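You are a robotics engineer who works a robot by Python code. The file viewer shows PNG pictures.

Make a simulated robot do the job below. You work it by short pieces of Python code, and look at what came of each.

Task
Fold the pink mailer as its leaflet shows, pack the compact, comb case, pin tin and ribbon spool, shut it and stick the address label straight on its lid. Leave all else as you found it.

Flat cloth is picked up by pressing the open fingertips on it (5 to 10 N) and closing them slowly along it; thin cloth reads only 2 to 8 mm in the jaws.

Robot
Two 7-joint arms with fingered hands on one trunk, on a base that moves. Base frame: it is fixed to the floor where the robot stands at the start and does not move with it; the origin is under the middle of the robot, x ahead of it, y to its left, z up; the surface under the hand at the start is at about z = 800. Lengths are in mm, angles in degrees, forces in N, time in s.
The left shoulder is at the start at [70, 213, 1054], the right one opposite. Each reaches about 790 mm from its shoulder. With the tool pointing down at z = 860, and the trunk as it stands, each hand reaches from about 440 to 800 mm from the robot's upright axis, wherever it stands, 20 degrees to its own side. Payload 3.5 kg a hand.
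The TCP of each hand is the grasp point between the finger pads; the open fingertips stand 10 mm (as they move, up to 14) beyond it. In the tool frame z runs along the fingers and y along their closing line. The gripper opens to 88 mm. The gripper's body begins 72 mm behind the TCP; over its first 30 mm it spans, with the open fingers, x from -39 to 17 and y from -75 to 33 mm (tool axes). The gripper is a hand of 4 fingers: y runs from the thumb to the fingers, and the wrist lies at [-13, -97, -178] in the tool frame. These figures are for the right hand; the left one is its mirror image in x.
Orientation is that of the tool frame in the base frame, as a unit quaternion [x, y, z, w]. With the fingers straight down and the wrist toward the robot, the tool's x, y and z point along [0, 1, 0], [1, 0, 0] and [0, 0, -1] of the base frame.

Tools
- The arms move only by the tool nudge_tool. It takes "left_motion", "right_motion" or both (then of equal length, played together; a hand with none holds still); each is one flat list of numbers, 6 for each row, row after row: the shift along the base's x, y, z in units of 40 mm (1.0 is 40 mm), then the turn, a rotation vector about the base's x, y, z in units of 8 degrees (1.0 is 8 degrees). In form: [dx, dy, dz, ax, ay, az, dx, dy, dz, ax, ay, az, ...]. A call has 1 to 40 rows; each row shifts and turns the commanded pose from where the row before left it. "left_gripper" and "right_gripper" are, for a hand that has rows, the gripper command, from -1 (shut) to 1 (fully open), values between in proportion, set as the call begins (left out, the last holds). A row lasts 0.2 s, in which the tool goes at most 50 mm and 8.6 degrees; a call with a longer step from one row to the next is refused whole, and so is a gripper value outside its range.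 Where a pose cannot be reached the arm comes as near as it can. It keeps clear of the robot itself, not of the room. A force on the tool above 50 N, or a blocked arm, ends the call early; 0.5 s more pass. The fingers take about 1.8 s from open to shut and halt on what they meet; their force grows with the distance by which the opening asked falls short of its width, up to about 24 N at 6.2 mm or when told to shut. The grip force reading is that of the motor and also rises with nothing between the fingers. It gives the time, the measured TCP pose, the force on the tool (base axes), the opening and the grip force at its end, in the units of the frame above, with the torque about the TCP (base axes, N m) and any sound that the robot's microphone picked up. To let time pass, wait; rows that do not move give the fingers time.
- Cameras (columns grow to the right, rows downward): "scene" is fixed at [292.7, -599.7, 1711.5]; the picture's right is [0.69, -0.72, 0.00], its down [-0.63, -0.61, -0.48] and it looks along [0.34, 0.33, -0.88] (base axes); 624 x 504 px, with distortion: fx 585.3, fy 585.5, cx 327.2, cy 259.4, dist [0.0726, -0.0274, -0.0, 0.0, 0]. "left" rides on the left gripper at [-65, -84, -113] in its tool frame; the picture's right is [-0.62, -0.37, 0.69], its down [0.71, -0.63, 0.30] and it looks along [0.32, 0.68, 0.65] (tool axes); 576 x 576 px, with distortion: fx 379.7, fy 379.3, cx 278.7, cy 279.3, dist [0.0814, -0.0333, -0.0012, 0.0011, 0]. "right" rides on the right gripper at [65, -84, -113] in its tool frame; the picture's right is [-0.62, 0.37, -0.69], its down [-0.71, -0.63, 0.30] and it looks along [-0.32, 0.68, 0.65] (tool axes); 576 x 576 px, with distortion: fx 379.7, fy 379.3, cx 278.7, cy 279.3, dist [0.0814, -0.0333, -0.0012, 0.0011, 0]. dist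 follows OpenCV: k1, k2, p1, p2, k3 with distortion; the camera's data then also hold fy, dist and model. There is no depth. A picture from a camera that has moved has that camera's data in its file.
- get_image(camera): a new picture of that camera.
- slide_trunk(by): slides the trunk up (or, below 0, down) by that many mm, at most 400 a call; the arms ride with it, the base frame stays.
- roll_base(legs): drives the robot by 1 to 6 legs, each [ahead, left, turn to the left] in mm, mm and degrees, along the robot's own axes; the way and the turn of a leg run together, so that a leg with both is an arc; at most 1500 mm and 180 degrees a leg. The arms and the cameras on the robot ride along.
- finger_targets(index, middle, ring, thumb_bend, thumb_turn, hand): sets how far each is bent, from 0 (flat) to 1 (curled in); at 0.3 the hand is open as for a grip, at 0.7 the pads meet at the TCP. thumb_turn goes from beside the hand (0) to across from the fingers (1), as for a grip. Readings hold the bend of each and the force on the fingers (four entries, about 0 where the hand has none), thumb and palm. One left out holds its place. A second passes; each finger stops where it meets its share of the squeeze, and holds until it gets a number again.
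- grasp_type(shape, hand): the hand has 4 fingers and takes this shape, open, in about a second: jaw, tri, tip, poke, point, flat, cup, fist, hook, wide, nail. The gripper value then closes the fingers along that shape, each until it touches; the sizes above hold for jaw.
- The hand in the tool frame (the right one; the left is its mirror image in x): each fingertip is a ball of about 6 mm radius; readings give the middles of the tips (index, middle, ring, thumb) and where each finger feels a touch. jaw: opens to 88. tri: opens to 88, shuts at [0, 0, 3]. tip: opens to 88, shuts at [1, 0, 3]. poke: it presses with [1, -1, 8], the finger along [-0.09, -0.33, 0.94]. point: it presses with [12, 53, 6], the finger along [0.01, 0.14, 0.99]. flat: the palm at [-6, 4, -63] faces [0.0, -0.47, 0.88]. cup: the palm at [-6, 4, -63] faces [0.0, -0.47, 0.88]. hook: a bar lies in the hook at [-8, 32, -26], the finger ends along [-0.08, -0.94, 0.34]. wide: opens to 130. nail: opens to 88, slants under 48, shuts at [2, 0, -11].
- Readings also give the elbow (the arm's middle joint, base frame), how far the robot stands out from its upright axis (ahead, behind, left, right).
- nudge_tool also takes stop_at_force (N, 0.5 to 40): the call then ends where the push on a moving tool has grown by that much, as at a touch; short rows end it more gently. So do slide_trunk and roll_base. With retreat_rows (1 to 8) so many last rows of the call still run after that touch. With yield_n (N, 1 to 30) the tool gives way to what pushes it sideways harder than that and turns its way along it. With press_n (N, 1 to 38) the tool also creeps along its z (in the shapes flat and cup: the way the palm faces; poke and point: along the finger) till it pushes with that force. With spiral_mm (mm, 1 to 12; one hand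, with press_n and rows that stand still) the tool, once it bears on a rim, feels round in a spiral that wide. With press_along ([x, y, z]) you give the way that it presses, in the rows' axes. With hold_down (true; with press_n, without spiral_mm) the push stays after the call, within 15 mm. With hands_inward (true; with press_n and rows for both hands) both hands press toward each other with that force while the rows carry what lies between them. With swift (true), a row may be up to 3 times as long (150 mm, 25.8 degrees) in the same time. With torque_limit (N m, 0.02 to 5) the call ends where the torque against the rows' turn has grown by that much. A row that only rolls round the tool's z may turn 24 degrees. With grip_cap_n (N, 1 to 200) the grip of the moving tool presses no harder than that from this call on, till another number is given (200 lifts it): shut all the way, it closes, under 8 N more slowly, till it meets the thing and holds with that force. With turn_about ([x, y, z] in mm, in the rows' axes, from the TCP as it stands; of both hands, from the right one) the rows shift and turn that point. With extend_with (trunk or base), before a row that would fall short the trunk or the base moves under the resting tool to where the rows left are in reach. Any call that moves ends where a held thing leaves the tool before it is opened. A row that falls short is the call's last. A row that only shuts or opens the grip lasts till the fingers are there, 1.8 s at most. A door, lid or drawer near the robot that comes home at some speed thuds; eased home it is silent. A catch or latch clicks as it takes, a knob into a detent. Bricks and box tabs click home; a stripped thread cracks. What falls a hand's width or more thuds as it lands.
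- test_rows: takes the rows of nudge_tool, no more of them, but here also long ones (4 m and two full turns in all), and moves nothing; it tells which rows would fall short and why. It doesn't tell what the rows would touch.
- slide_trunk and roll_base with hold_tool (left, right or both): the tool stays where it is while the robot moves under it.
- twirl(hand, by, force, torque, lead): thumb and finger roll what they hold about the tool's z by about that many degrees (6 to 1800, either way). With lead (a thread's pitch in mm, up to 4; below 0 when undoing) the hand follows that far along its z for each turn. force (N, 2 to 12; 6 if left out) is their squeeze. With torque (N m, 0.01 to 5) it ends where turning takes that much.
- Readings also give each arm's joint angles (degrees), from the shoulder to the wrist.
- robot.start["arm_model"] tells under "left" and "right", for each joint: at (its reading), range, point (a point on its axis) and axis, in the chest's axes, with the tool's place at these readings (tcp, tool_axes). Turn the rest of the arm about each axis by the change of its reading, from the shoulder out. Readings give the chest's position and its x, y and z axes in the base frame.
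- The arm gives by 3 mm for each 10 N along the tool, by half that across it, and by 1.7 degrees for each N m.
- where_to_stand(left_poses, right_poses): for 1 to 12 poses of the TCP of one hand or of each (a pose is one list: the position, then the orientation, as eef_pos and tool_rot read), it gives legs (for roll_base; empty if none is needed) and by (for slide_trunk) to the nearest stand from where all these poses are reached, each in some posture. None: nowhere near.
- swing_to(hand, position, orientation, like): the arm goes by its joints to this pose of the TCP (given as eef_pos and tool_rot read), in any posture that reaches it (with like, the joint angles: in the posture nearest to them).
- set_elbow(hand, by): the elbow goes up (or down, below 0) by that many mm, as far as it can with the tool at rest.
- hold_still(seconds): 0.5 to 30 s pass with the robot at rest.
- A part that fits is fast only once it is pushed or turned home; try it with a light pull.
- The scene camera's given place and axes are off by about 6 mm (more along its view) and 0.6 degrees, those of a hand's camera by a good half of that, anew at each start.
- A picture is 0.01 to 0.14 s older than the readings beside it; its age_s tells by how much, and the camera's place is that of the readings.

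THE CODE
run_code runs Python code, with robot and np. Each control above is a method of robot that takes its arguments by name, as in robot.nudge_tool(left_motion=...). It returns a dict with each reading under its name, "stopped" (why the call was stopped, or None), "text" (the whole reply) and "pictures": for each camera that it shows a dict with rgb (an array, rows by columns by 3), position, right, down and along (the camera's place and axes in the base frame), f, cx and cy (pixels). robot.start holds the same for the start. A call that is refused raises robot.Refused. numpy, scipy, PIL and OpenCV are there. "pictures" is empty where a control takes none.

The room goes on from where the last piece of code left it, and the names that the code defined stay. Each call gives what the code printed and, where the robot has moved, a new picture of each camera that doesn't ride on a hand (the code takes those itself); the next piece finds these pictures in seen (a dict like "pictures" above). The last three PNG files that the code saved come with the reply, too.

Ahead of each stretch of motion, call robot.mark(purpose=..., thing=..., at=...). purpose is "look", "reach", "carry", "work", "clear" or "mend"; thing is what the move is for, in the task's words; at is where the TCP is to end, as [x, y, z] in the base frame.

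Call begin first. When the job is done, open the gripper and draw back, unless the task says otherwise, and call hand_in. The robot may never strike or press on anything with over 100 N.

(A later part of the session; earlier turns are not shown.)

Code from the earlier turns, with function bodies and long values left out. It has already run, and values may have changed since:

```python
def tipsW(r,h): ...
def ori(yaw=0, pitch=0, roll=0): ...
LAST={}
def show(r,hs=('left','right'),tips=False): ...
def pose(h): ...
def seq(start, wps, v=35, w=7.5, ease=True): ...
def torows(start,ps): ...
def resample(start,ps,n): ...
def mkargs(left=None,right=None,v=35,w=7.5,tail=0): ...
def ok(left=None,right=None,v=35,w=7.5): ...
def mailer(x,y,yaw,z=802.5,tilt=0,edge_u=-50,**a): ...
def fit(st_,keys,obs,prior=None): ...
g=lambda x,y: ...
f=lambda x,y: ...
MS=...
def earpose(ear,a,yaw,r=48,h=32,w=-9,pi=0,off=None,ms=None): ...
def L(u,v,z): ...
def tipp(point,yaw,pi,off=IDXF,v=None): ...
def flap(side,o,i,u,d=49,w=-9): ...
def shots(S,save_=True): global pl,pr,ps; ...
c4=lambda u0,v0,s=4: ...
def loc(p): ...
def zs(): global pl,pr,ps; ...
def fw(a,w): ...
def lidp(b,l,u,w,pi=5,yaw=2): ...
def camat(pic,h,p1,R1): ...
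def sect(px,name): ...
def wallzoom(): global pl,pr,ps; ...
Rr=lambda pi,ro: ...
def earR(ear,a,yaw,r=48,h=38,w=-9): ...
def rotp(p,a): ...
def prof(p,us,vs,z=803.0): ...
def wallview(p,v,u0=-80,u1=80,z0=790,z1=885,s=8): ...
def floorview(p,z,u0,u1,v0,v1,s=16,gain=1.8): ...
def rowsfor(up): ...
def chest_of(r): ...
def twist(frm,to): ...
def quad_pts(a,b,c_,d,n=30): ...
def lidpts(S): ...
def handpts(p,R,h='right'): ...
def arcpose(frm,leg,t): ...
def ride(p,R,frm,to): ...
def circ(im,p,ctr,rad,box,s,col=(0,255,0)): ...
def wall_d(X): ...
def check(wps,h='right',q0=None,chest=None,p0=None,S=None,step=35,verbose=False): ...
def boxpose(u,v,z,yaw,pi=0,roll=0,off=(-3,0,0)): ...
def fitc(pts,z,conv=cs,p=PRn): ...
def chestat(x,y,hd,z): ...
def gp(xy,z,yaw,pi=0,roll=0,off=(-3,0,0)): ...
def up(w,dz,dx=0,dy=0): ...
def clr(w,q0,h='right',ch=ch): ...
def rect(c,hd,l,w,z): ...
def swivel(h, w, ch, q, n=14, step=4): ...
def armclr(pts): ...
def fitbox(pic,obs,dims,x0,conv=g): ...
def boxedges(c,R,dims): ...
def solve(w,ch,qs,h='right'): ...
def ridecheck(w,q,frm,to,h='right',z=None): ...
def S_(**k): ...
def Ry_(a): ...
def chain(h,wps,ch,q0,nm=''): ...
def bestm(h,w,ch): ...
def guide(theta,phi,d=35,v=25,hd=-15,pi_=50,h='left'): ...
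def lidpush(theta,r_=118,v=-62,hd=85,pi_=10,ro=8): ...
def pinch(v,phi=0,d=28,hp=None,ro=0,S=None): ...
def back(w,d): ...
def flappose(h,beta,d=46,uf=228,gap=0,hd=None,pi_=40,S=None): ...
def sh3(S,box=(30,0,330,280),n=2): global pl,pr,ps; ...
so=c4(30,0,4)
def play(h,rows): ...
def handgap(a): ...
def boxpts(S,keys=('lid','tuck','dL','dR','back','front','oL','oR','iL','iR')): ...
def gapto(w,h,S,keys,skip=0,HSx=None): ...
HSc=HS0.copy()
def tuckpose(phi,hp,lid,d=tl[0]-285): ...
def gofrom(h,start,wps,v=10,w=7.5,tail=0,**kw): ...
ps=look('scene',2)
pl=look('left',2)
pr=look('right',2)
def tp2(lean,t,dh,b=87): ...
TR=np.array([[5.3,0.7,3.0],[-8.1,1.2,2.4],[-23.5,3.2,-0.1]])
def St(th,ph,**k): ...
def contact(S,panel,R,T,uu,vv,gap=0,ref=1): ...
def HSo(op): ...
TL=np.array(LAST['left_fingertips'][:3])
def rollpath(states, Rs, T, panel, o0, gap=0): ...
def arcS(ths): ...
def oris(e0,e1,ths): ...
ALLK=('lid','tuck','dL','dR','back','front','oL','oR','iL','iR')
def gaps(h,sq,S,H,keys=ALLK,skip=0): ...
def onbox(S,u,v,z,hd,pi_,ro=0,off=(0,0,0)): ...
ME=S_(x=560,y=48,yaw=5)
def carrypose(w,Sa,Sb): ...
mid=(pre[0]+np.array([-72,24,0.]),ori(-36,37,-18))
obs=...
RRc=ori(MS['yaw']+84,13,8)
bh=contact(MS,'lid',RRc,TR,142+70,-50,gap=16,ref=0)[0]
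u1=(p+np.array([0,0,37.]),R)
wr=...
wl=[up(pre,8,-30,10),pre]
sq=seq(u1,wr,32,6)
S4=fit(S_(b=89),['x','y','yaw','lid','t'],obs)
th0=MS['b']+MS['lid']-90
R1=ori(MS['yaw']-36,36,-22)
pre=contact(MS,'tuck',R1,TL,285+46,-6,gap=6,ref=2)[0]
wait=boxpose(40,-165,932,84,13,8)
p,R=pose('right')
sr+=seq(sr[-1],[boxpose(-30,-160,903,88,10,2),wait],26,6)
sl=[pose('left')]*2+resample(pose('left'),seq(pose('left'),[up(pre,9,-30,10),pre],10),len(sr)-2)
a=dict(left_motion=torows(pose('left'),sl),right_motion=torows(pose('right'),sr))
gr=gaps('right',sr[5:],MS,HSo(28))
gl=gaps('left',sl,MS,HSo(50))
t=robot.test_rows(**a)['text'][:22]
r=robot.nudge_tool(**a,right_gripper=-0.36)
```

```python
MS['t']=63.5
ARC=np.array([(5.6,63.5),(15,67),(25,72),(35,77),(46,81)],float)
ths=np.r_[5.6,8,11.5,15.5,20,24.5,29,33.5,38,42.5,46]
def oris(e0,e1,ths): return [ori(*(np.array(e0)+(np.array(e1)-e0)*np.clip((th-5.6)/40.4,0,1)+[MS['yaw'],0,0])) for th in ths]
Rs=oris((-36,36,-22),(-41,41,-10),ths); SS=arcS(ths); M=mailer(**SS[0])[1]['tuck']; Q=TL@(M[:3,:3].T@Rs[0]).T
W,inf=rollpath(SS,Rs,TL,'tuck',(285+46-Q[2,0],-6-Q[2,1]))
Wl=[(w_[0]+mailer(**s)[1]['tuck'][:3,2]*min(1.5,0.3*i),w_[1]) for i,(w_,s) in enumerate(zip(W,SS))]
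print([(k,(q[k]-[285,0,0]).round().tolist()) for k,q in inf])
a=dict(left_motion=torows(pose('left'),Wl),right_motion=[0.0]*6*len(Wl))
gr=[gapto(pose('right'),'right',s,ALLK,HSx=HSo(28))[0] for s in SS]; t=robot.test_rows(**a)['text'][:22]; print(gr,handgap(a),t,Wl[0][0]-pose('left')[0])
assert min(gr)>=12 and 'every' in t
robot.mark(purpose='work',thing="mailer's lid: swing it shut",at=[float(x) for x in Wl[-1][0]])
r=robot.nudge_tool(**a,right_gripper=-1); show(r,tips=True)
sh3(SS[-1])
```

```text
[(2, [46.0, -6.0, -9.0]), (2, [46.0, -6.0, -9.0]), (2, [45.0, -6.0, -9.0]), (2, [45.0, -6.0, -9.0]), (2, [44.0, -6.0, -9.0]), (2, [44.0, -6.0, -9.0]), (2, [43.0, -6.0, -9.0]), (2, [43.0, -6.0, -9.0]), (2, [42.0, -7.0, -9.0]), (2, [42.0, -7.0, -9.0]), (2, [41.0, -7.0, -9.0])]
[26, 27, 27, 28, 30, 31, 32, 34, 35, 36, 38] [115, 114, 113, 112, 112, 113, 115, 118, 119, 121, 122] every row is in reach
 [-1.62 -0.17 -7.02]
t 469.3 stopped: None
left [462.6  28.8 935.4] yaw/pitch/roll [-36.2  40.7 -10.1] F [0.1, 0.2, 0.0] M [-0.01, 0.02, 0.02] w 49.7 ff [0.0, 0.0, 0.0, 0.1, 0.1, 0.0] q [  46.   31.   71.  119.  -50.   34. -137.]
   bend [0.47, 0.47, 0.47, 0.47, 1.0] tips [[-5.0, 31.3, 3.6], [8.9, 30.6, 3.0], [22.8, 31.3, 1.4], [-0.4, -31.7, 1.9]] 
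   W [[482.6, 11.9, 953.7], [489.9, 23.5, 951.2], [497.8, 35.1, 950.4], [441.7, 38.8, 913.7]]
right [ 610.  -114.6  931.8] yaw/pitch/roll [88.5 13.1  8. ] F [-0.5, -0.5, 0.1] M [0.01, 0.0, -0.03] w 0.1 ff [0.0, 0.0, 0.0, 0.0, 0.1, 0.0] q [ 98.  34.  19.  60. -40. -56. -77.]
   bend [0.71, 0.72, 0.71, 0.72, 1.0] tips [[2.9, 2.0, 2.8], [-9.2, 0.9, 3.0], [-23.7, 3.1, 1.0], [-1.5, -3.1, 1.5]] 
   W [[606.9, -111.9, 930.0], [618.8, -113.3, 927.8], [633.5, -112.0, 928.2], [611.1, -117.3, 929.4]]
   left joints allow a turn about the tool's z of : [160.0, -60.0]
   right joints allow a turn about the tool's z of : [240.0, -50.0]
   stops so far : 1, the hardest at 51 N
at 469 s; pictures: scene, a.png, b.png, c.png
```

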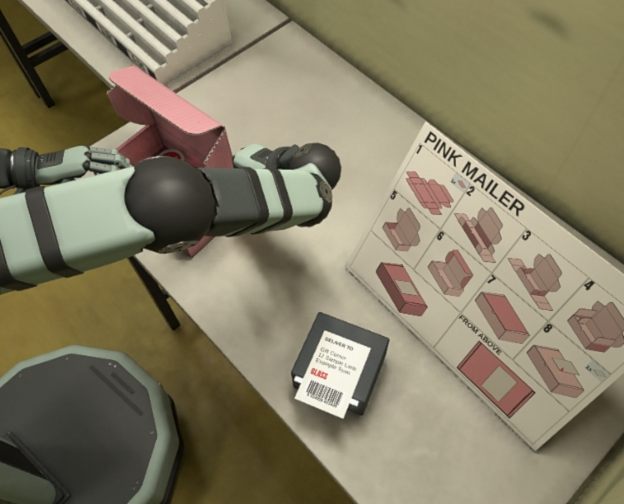

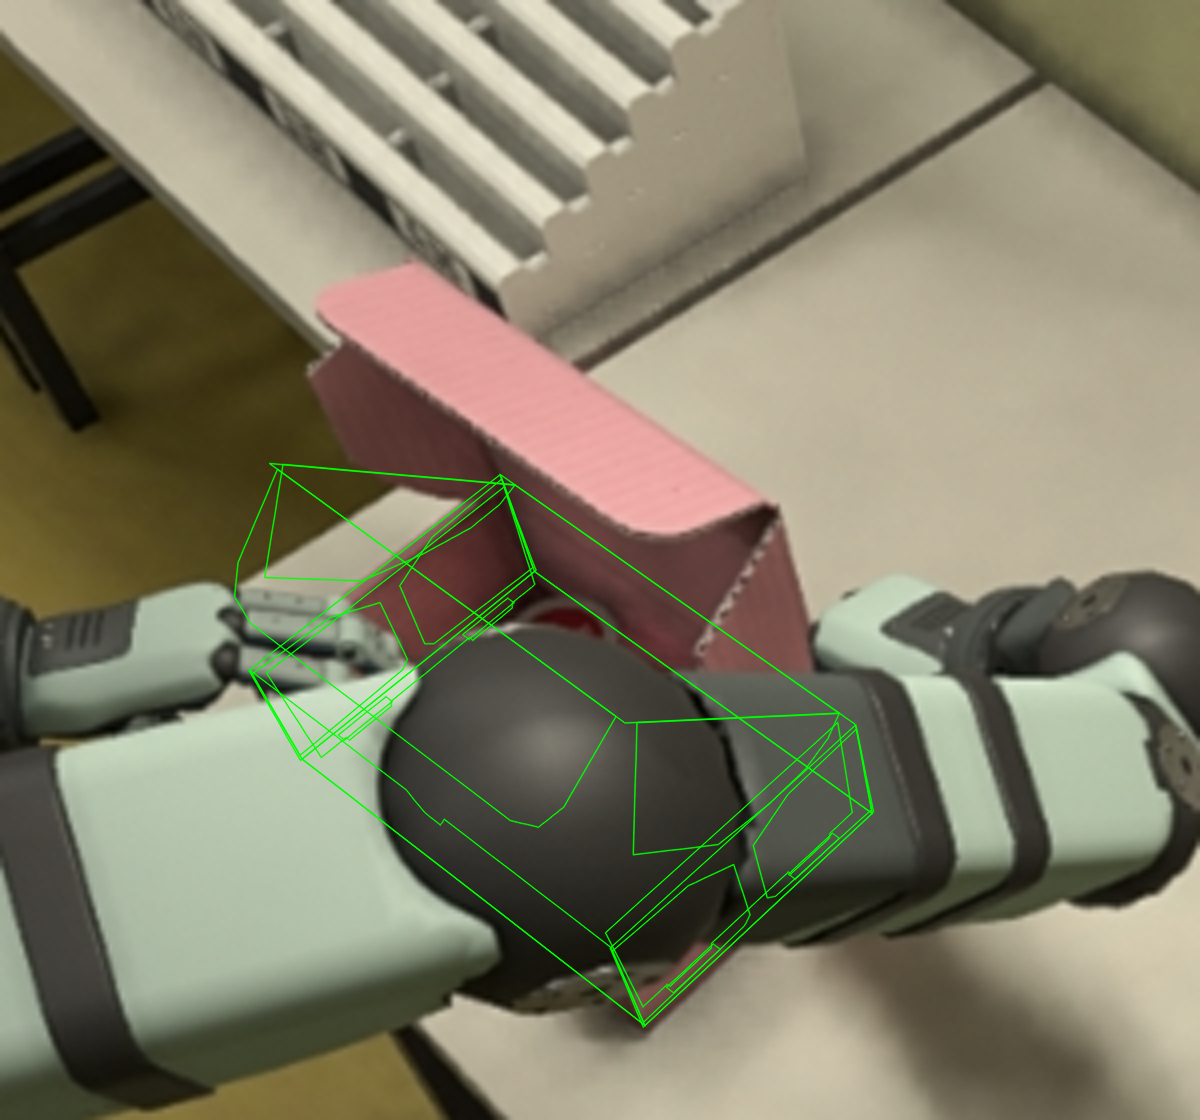

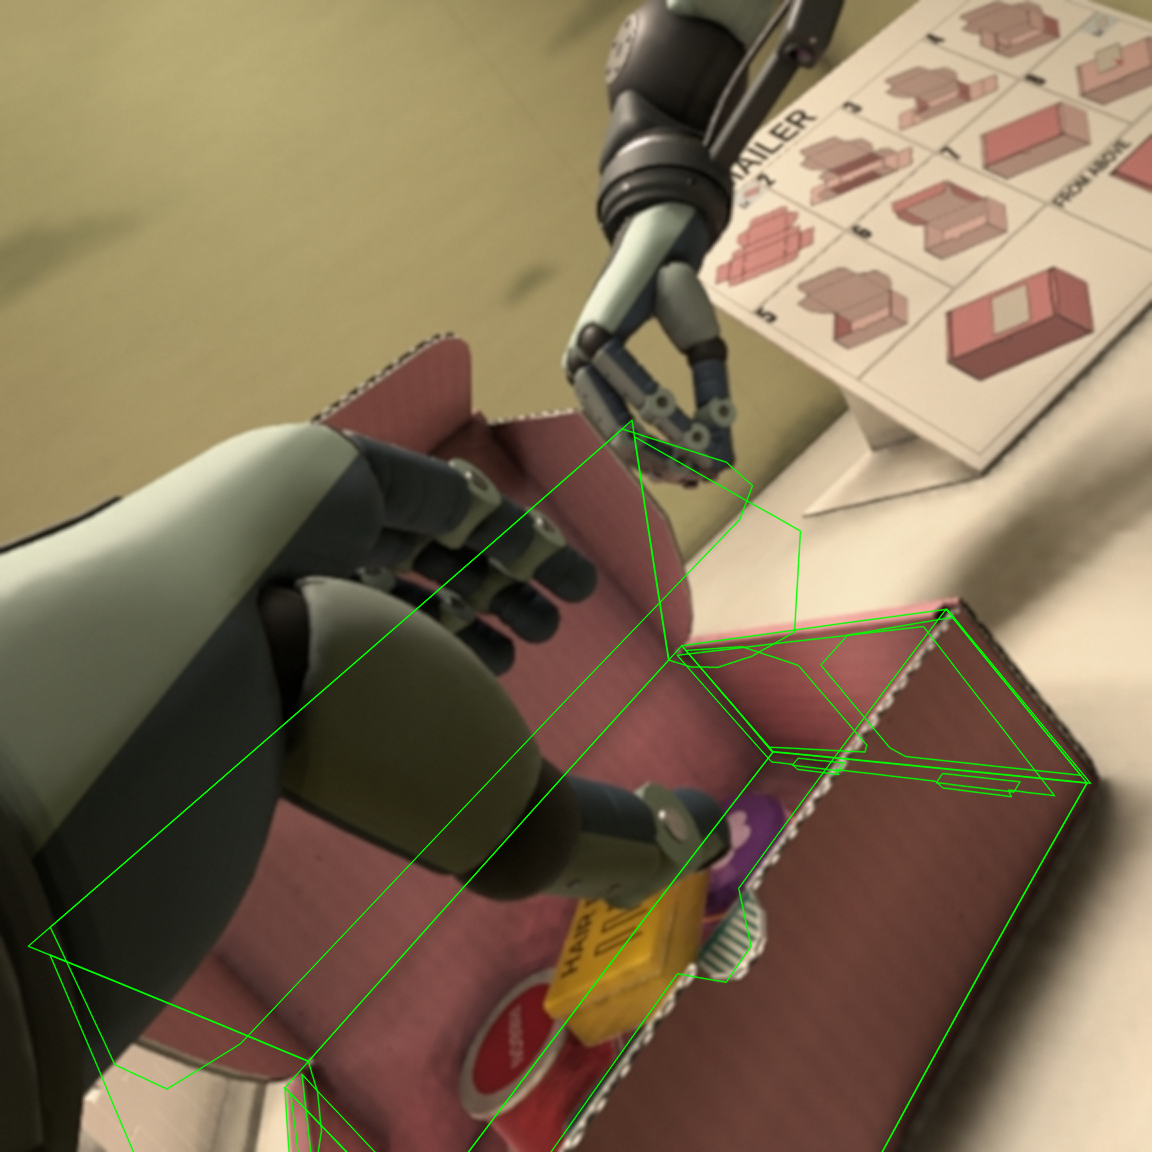

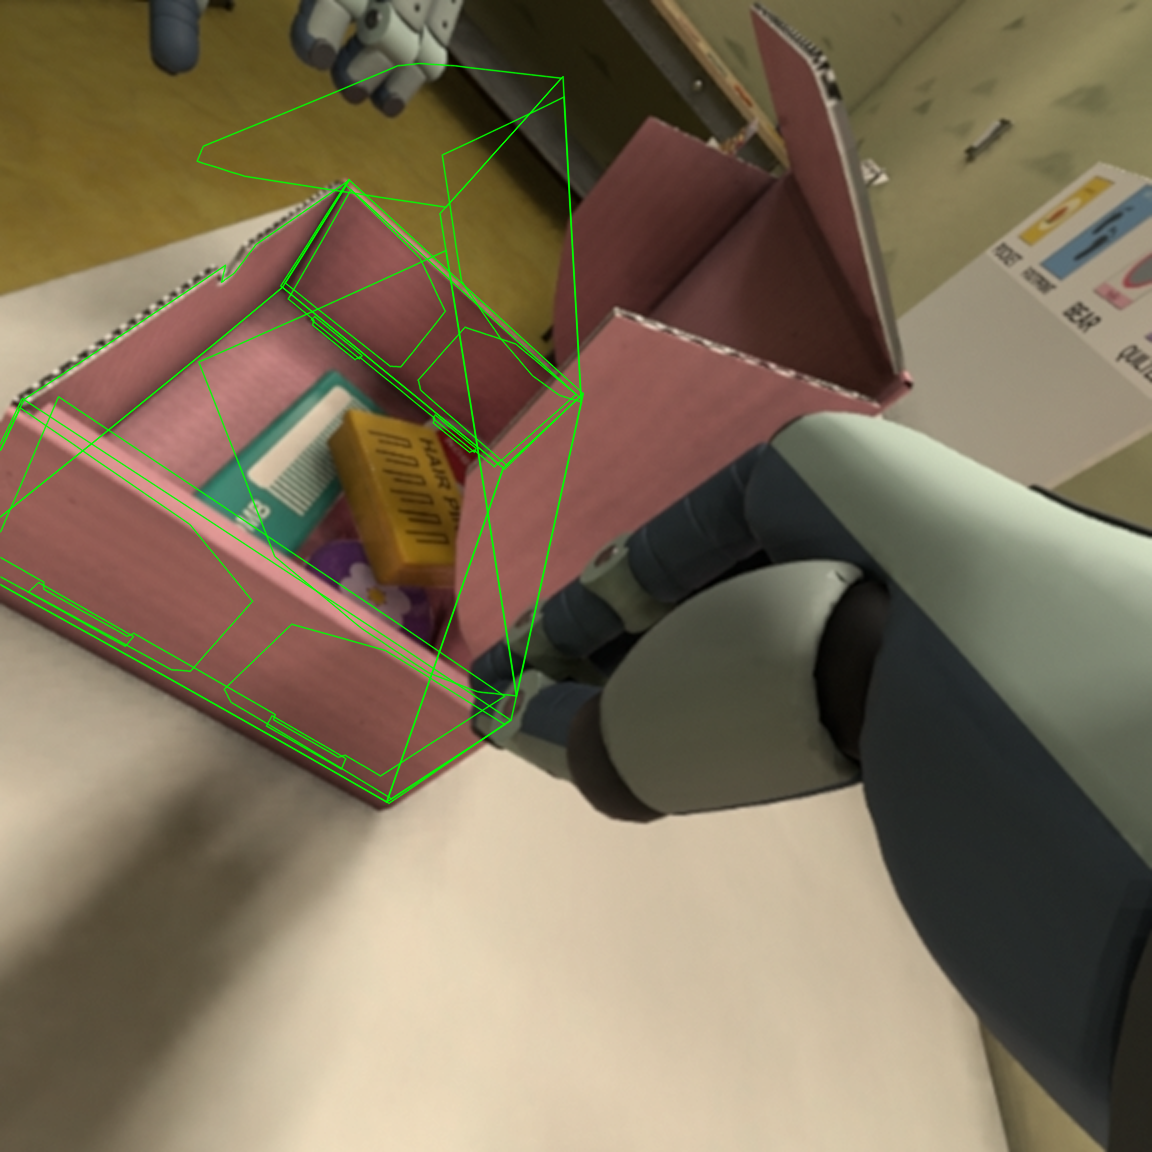

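```python
obs=[('floor',(76,-118,-3),pr,g(386,808)),('front',(-142,114),pr,g(346,182)),('front',(-142,-114),pr,g(20,402)),('dL',(258,163),pr,g(650,118)),('dR',(258,-163),pr,g(616,311)),('lid',(285,-104),pr,g(908,383)),('tuck',(346,-78),pr,g(822,62)),
('lid',(285,-104),pl,g(478,412)),('floor',(-76,-117,67),pl,g(960,598)),('floor',(-76,-118,-3),pl,g(1100,781)),('front',(-131,0),pl,g(752,962)),
('lid',(285,-104),ps,so(778,506)),('lid',(285,104),ps,so(415,261)),('floor',(-76,-118,-3),ps,so(646,1030)),('front',(-142,114),ps,so(250,674))]
S4=fit(S_(b=89,lid=4),['x','y','yaw','lid','t'],obs); MS.update({k:S4[k] for k in ('x','y','yaw','b','lid','t')}); th0=MS['b']+MS['lid']-90
TR=np.array(LAST['right_fingertips'][:3]); print(TR,th0)
RRc=ori(MS['yaw']+84,12,4)
bh=contact(MS,'lid',RRc,TR,142+74,-52,gap=5,ref=0)[0]
wr=[boxpose(80,-152,936,84,12,4),boxpose(99,-128,940,84,12,4),boxpose(98,-85,943,84,12,4),bh]
sq=seq(pose('right'),wr,24,6); print(loc(bh[0]),gaps('right',sq,MS,HSc),gaps('right',sq,MS,HSc,skip=4))
print(robot.test_rows(**mkargs(None,wr,v=24))['text'][:22]); check(wr,'right')
# left stop
def stop(S,v,z,R,gap):
    M=mailer(**S)[1]['floor']; Q=(TL@R.T)@M[:3,:3]; k=Q[:,0].argmax()
    o=np.array([-77-6-gap,v,z-802.5])-Q[k]; return (M[:3,:3]@o+M[:3,3],R)
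for hd,pi_,ro in ((-41,41,-10),(-46,38,-6),(-50,36,-6)):
    R=ori(MS['yaw']+hd,pi_,ro); w_=stop(MS,-42,859,R,1); wl=[up(w_,45,-14,4),up(w_,12,-10),w_]
    H=HSo(50).copy(); H[:,0]*=-1; X=w_[0]+H[:,:3]@R.T
    print(hd,w_[0].round(),'lowest',(X[:,2]-H[:,3]).min().round(),robot.test_rows(**mkargs(wl,None,v=24))['text'][:90].split('\n')[0],[gapto(w_,'left',St(th,63),('tuck',),HSx=HSo(50))[0] for th in (40,50,55,60)],gaps('left',seq(pose('left'),wl,20),MS,HSo(50)))
    check([w_],'left')
```

```text
{'x': 560.4, 'y': 46.1, 'yaw': 4.8, 'tilt': 0, 'b': 89, 'lid': 4.3, 'f': 89.5, 'feL': 90, 'beL': 90, 'oL': 90, 'iL': 180, 'beR': 90, 'feR': 90, 'oR': 90, 'iR': 180, 'dL': 80, 'dR': 82, 't': 64.9} res [3.9 1.4 0.3 0.3 0.7 0.6 1.5 2.5 1.1 2.1 2.3 0.7 2.2 3.7 1.3]
[[  2.9   2.    2.8]
 [ -9.2   0.9   3. ]
 [-23.7   3.1   1. ]] 3.299999999999997
[[ 87.7 -54.8 144.8]] [(27, 4), (23, 4), (16, 4), (16, 4), (13, 7), (12, 8), (4, 8), (1, 8)] [(27, 4), (23, 4), (16, 4), (16, 4), (13, 7), (12, 8), (4, 8), (1, 8)]
every row is in reach

0 [650. -99. 936.] stand hand/arm [111. 113.] lid hand/arm [ -1. 153.] wall 320.0 ikerr 0 q [ 92.  30.  26.  48. -38. -60. -76.] elbow [ 424. -251. 1229.]
1 [667. -73. 940.] stand hand/arm [112. 115.] lid hand/arm [ 18. 136.] wall 304.0 ikerr 0 q [ 89.  26.  31.  41. -35. -62. -75.] elbow [ 431. -231. 1216.]
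2 [662. -30. 943.] stand hand/arm [128. 130.] lid hand/arm [ 13. 102.] wall 307.0 ikerr 0 q [ 92.  22.  27.  47. -35. -55. -73.] elbow [ 437. -214. 1232.]
3 [652.  -1. 947.] stand hand/arm [173. 175.] lid hand/arm [-0. 81.] wall 321.0 ikerr 0 q [ 96.  20.  24.  54. -34. -49. -72.] elbow [ 440. -203. 1250.]
-41 [446. -10. 843.] lowest 815.0 every row is in reach [70, 39, 24, 10] [(55, 3), (49, 2), (39, 2), (33, 2), (19, 2), (12, 2), (2, 2)]
0 [446. -10. 843.] stand hand/arm [324. 516.] lid hand/arm [103. 199.] wall 535.0 ikerr 0 q [  36.   20.   68.   97.  -53.   24. -134.] elbow [ 273.  374. 1008.]
-46 [446.  -6. 843.] lowest 816.0 every row is in reach [66, 35, 20, 5] [(55, 3), (49, 2), (39, 2), (33, 2), (19, 2), (12, 2), (2, 2)]
0 [446.  -6. 843.] stand hand/arm [324. 518.] lid hand/arm [104. 195.] wall 535.0 ikerr 0 q [  41.   22.   67.  100.  -46.   25. -134.] elbow [ 289.  389. 1025.]
-50 [445.  -3. 843.] lowest 817.0 every row is in reach [63, 32, 16, 1] [(55, 3), (49, 2), (39, 2), (33, 2), (19, 2), (12, 2), (2, 2)]
0 [445.  -3. 843.] stand hand/arm [326. 520.] lid hand/arm [104. 189.] wall 535.0 ikerr 0 q [  45.   24.   66.  102.  -40.   24. -129.] elbow [ 300.  400. 1040.]
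at 469 s; pictures: scene
```

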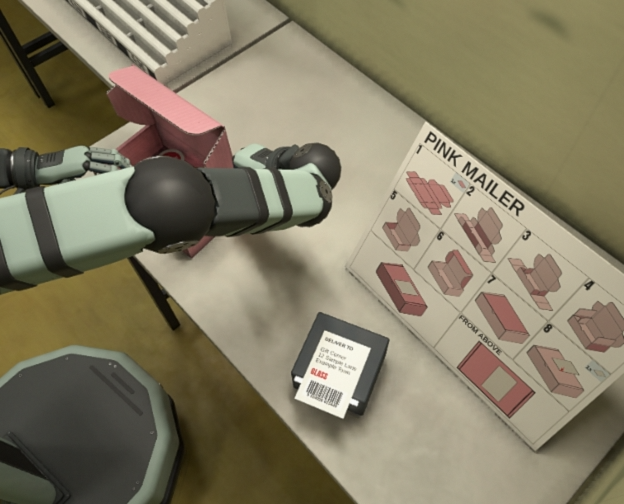

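```python
RRc=ori(MS['yaw']+84,12,10)
bh=contact(MS,'lid',RRc,TR,142+74,-52,gap=7,ref=0)[0]
wr=[boxpose(82,-152,936,84,12,5),boxpose(102,-128,940,84,12,5),boxpose(101,-85,943,84,12,8),bh]
RLc=ori(MS['yaw']-42,41,-9); wS=stop(MS,-44,859,RLc,1.5); wl=[up(wS,45,-14,4),up(wS,12,-10),wS]
a=mkargs(wl,wr,v=20,w=6); gr=gaps('right',play('right',a['right_motion']),MS,HSc); gl=gaps('left',play('left',a['left_motion']),MS,HSo(50)); t=robot.test_rows(**a)['text'][:22]
print(gr,gl,t)
assert min(x[0] for x in gr[:-2])>=13 and min(x[0] for x in gl[:-1])>=8 and 'every' in t
robot.mark(purpose='mend',thing="mailer's lid, sprung back: reach behind it and stop the front wall",at=[float(x) for x in bh[0]])
r=robot.nudge_tool(**a); show(r,tips=True); print(loc(tipsW(r,'left')),loc(tipsW(r,'right')))
sh3(MS)
```

```text
[(29, 4), (26, 4), (24, 4), (18, 4), (19, 4), (16, 0), (16, 0), (16, 0), (9, 8), (6, 8)] [(55, 3), (55, 3), (48, 2), (41, 2), (36, 2), (30, 2), (21, 2), (14, 2), (9, 2), (3, 2)] every row is in reach

t 471.8 stopped: None
left [445.4 -11.4 842.5] yaw/pitch/roll [-37.2  41.4  -9. ] F [0.0, -0.6, 0.0] M [-0.02, -0.03, 0.02] w 49.7 ff [0.0, 0.1, 1.0, 0.0, 0.0, 0.0] q [  37.   20.   67.   97.  -53.   23. -135.]
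   bend [0.47, 0.47, 0.47, 0.47, 1.0] tips [[-5.0, 31.3, 3.6], [8.9, 30.6, 3.0], [23.2, 30.8, 0.1], [-0.4, -31.7, 1.9]] 
   W [[464.7, -28.8, 861.1], [472.3, -17.3, 858.9], [479.6, -4.7, 858.9], [425.1, -0.9, 820.5]]
right [655.2  -0.8 947.7] yaw/pitch/roll [88.7 12.  10. ] F [-1.1, 0.4, 0.2] M [0.03, 0.01, 0.0] w 0.1 ff [0.0, 0.0, 0.0, 0.1, 0.0, 0.1] q [ 91.  19.  32.  44. -31. -60. -69.]
   bend [0.71, 0.72, 0.71, 0.72, 1.0] tips [[2.9, 2.0, 2.8], [-9.2, 0.9, 3.0], [-23.7, 3.1, 1.0], [-1.5, -3.1, 1.5]] 
   W [[652.0, 1.8, 945.9], [663.8, 0.5, 943.4], [678.5, 1.9, 943.2], [656.2, -3.5, 945.4]]
   left_touch : [None, None, [25.8, 37.5, 2.2], None]
   left joints allow a turn about the tool's z of : [150.0, -70.0]
   right joints allow a turn about the tool's z of : [160.0, -10.0]
   stops so far : 1, the hardest at 51 N
[[-101.6  -66.6   58.6]
 [ -93.1  -55.8   56.4]
 [ -84.7  -43.8   56.4]
 [-138.7  -35.5   18. ]] [[ 87.6 -51.8 143.4]
 [ 99.2 -54.1 140.9]
 [114.  -53.9 140.7]
 [ 91.4 -57.5 142.9]]
at 472 s; pictures: scene, a.png, b.png, c.png
```

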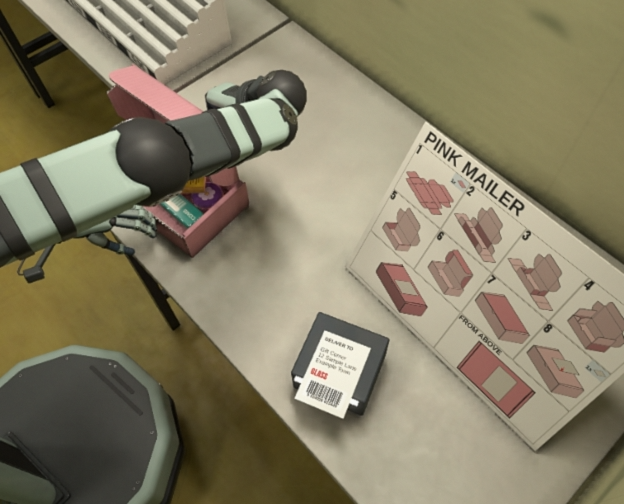

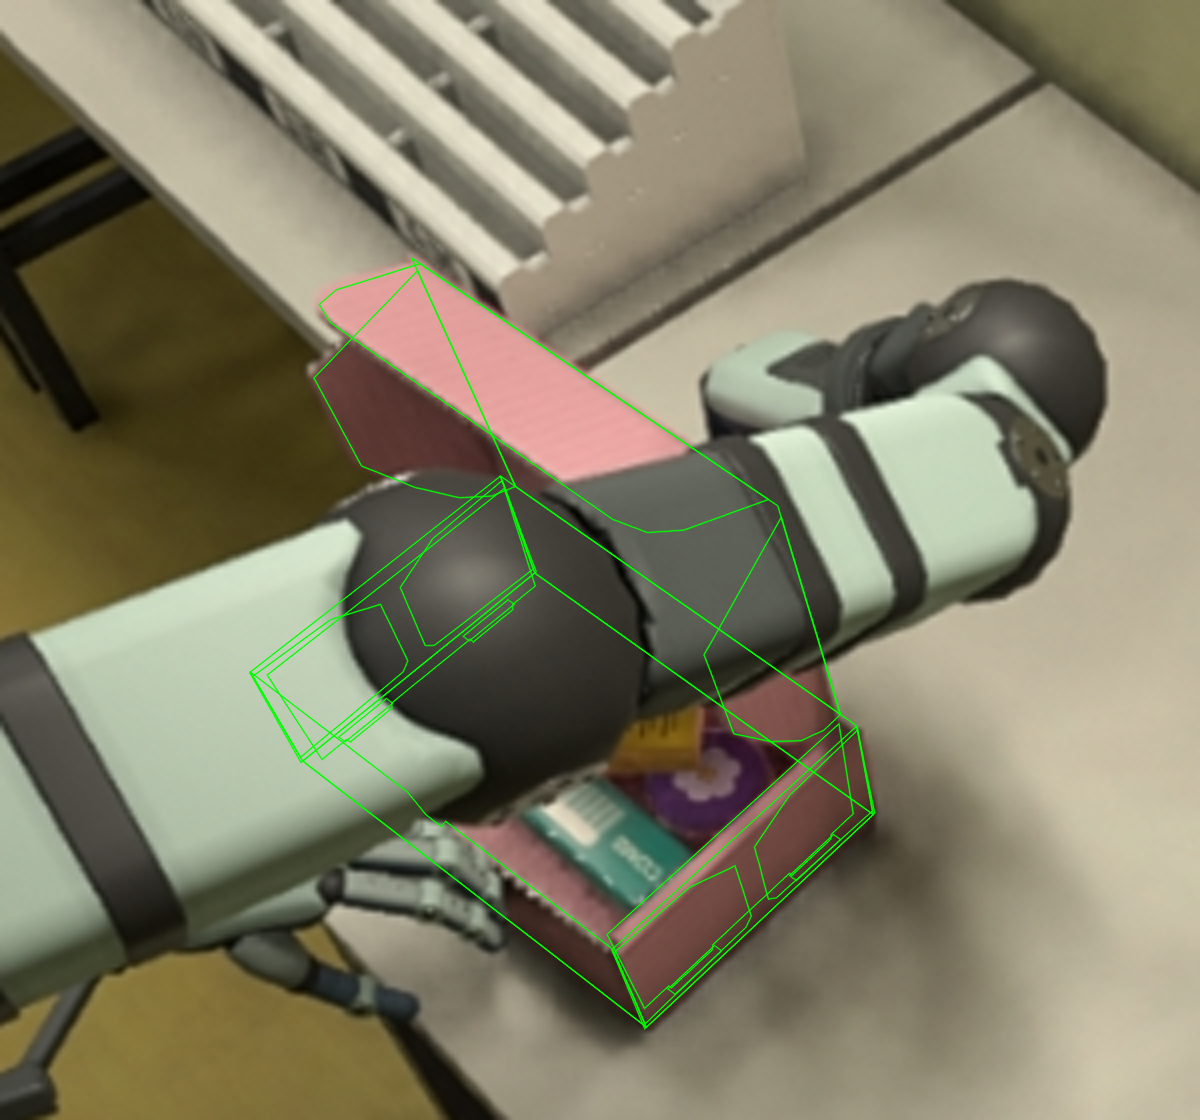

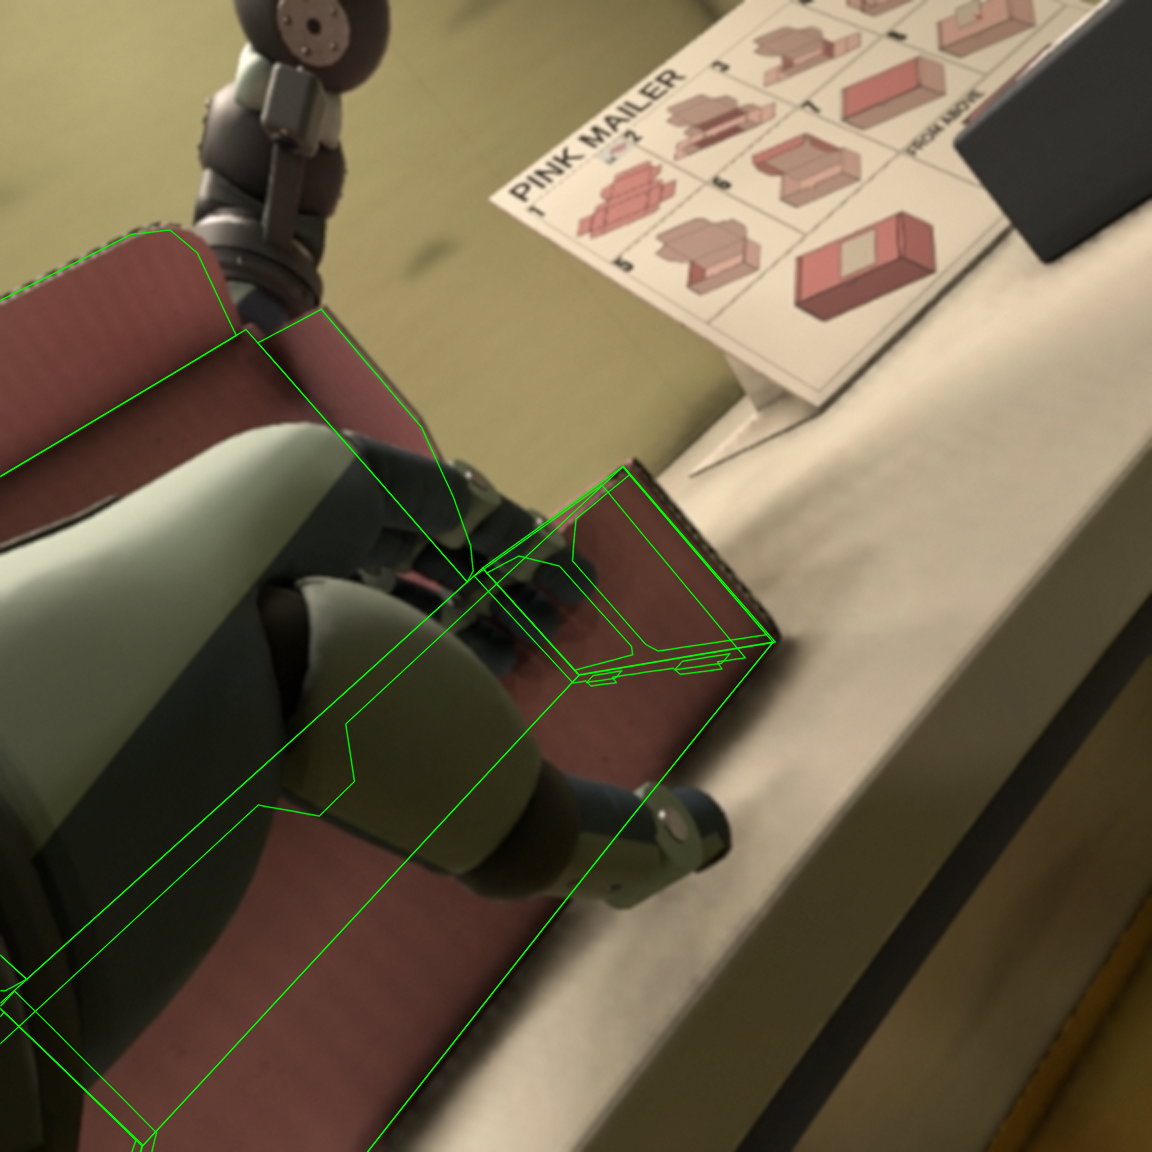

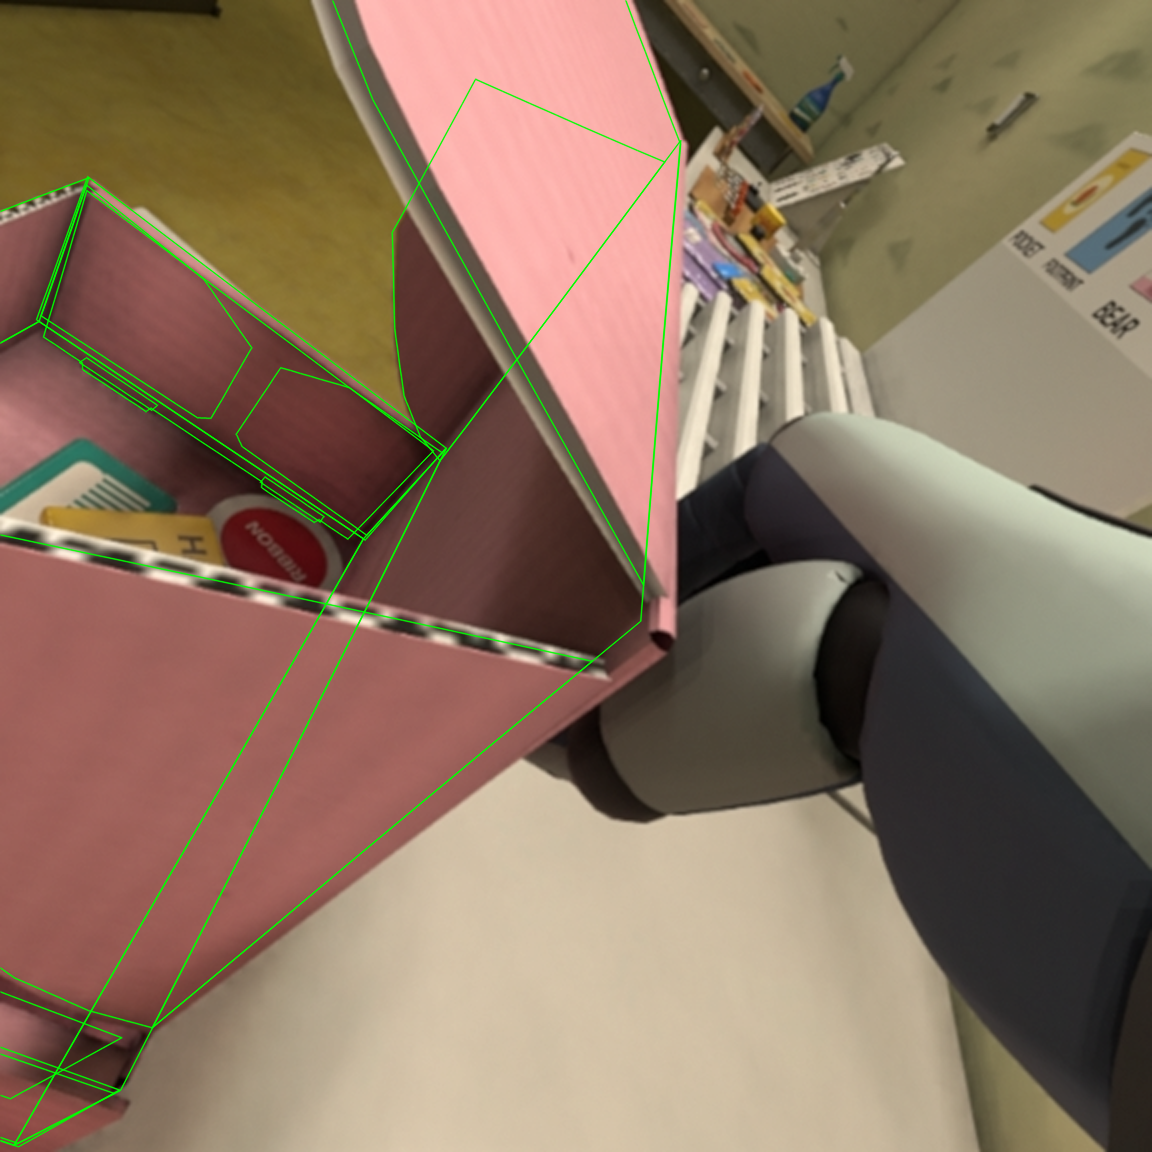

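```python
MS['t']=65
ths=np.r_[3.3,7,12,18,24,30,36,42,47,52]
SS=[St(th,65) for th in ths]; Rs=[ori(MS['yaw']+84,12,10-5*(th-3.3)/48.7) for th in ths]
M=mailer(**SS[0])[1]['lid']; Q=TR@(M[:3,:3].T@Rs[0]).T
W,inf=rollpath(SS,Rs,TR,'lid',(142+74-Q[0,0],-52-Q[0,1]))
Wr=[(w_[0]+mailer(**s)[1]['lid'][:3,2]*min(1.5,0.25*i),w_[1]) for i,(w_,s) in enumerate(zip(W,SS))]
print([(k,(q[k]-[142,0,0]).round().tolist()) for k,q in inf])
gr=[gapto(w_,'right',s,ALLK,skip=4,HSx=HSc) for w_,s in zip(Wr,SS)]; gl=[gapto(pose('left'),'left',s,('tuck','dL','dR'),HSx=HSo(50))[0] for s in SS]
a=dict(right_motion=torows(pose('right'),Wr)); t=robot.test_rows(**a)['text'][:22]; print(gr,gl,t)
assert min(gl)>=15 and 'every' in t
robot.mark(purpose='work',thing="mailer's lid: swing it shut",at=[float(x) for x in Wr[-1][0]])
r=robot.nudge_tool(**a); show(r,tips=True); cmdR=Wr[-1]
sh3(SS[-1])
```

```text
[(0, [74.0, -52.0, -9.0]), (0, [74.0, -52.0, -9.0]), (0, [73.0, -52.0, -9.0]), (0, [73.0, -52.0, -9.0]), (0, [72.0, -52.0, -9.0]), (0, [71.0, -52.0, -9.0]), (0, [71.0, -52.0, -9.0]), (0, [70.0, -52.0, -9.0]), (0, [70.0, -52.0, -9.0]), (0, [69.0, -52.0, -9.0])]
[(0, 8), (0, 8), (2, 8), (5, 8), (7, 8), (9, 8), (11, 8), (13, 8), (15, 8), (16, 8)] [131, 126, 120, 114, 108, 100, 82, 63, 48, 33] every row is in reach

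t 474.2 stopped: None
left [444.6 -12.1 842.2] yaw/pitch/roll [-37.2  41.1  -8.8] F [-5.1, 0.0, -0.5] M [0.04, -0.05, 0.02] w 49.7 ff [0.0, 0.0, 5.3, 0.0, 0.0, 0.0] q [  37.   20.   67.   97.  -53.   23. -135.]
   bend [0.47, 0.47, 0.48, 0.47, 1.0] tips [[-5.0, 31.3, 3.6], [8.9, 30.6, 3.0], [23.2, 30.8, 0.1], [-0.4, -31.7, 1.9]] 
   W [[463.9, -29.6, 860.6], [471.5, -18.1, 858.5], [478.9, -5.5, 858.6], [424.3, -1.4, 820.3]]
right [595.2  -8.  924.8] yaw/pitch/roll [88.4 12.2  4.7] F [3.8, -0.1, 2.7] M [0.04, -0.04, -0.06] w 0.1 ff [0.0, 0.1, 0.1, 0.1, 0.1, 0.0] q [103.  22.  15.  75. -35. -36. -79.]
   bend [0.7, 0.71, 0.71, 0.72, 1.0] tips [[5.4, 1.6, 3.2], [-9.2, 0.9, 3.0], [-23.7, 3.1, 1.0], [-1.3, -0.6, 1.4]] 
   W [[589.7, -5.6, 922.5], [604.2, -6.7, 921.3], [618.9, -5.4, 922.6], [596.4, -8.3, 923.2]]
   left_touch : [None, None, [26.4, 36.1, 1.5], None]
   right joints allow a turn about the tool's z of : [190.0, -160.0]
   heard : click, click
   stops so far : 1, the hardest at 51 N
at 474 s; pictures: scene, a.png, b.png, c.png
```

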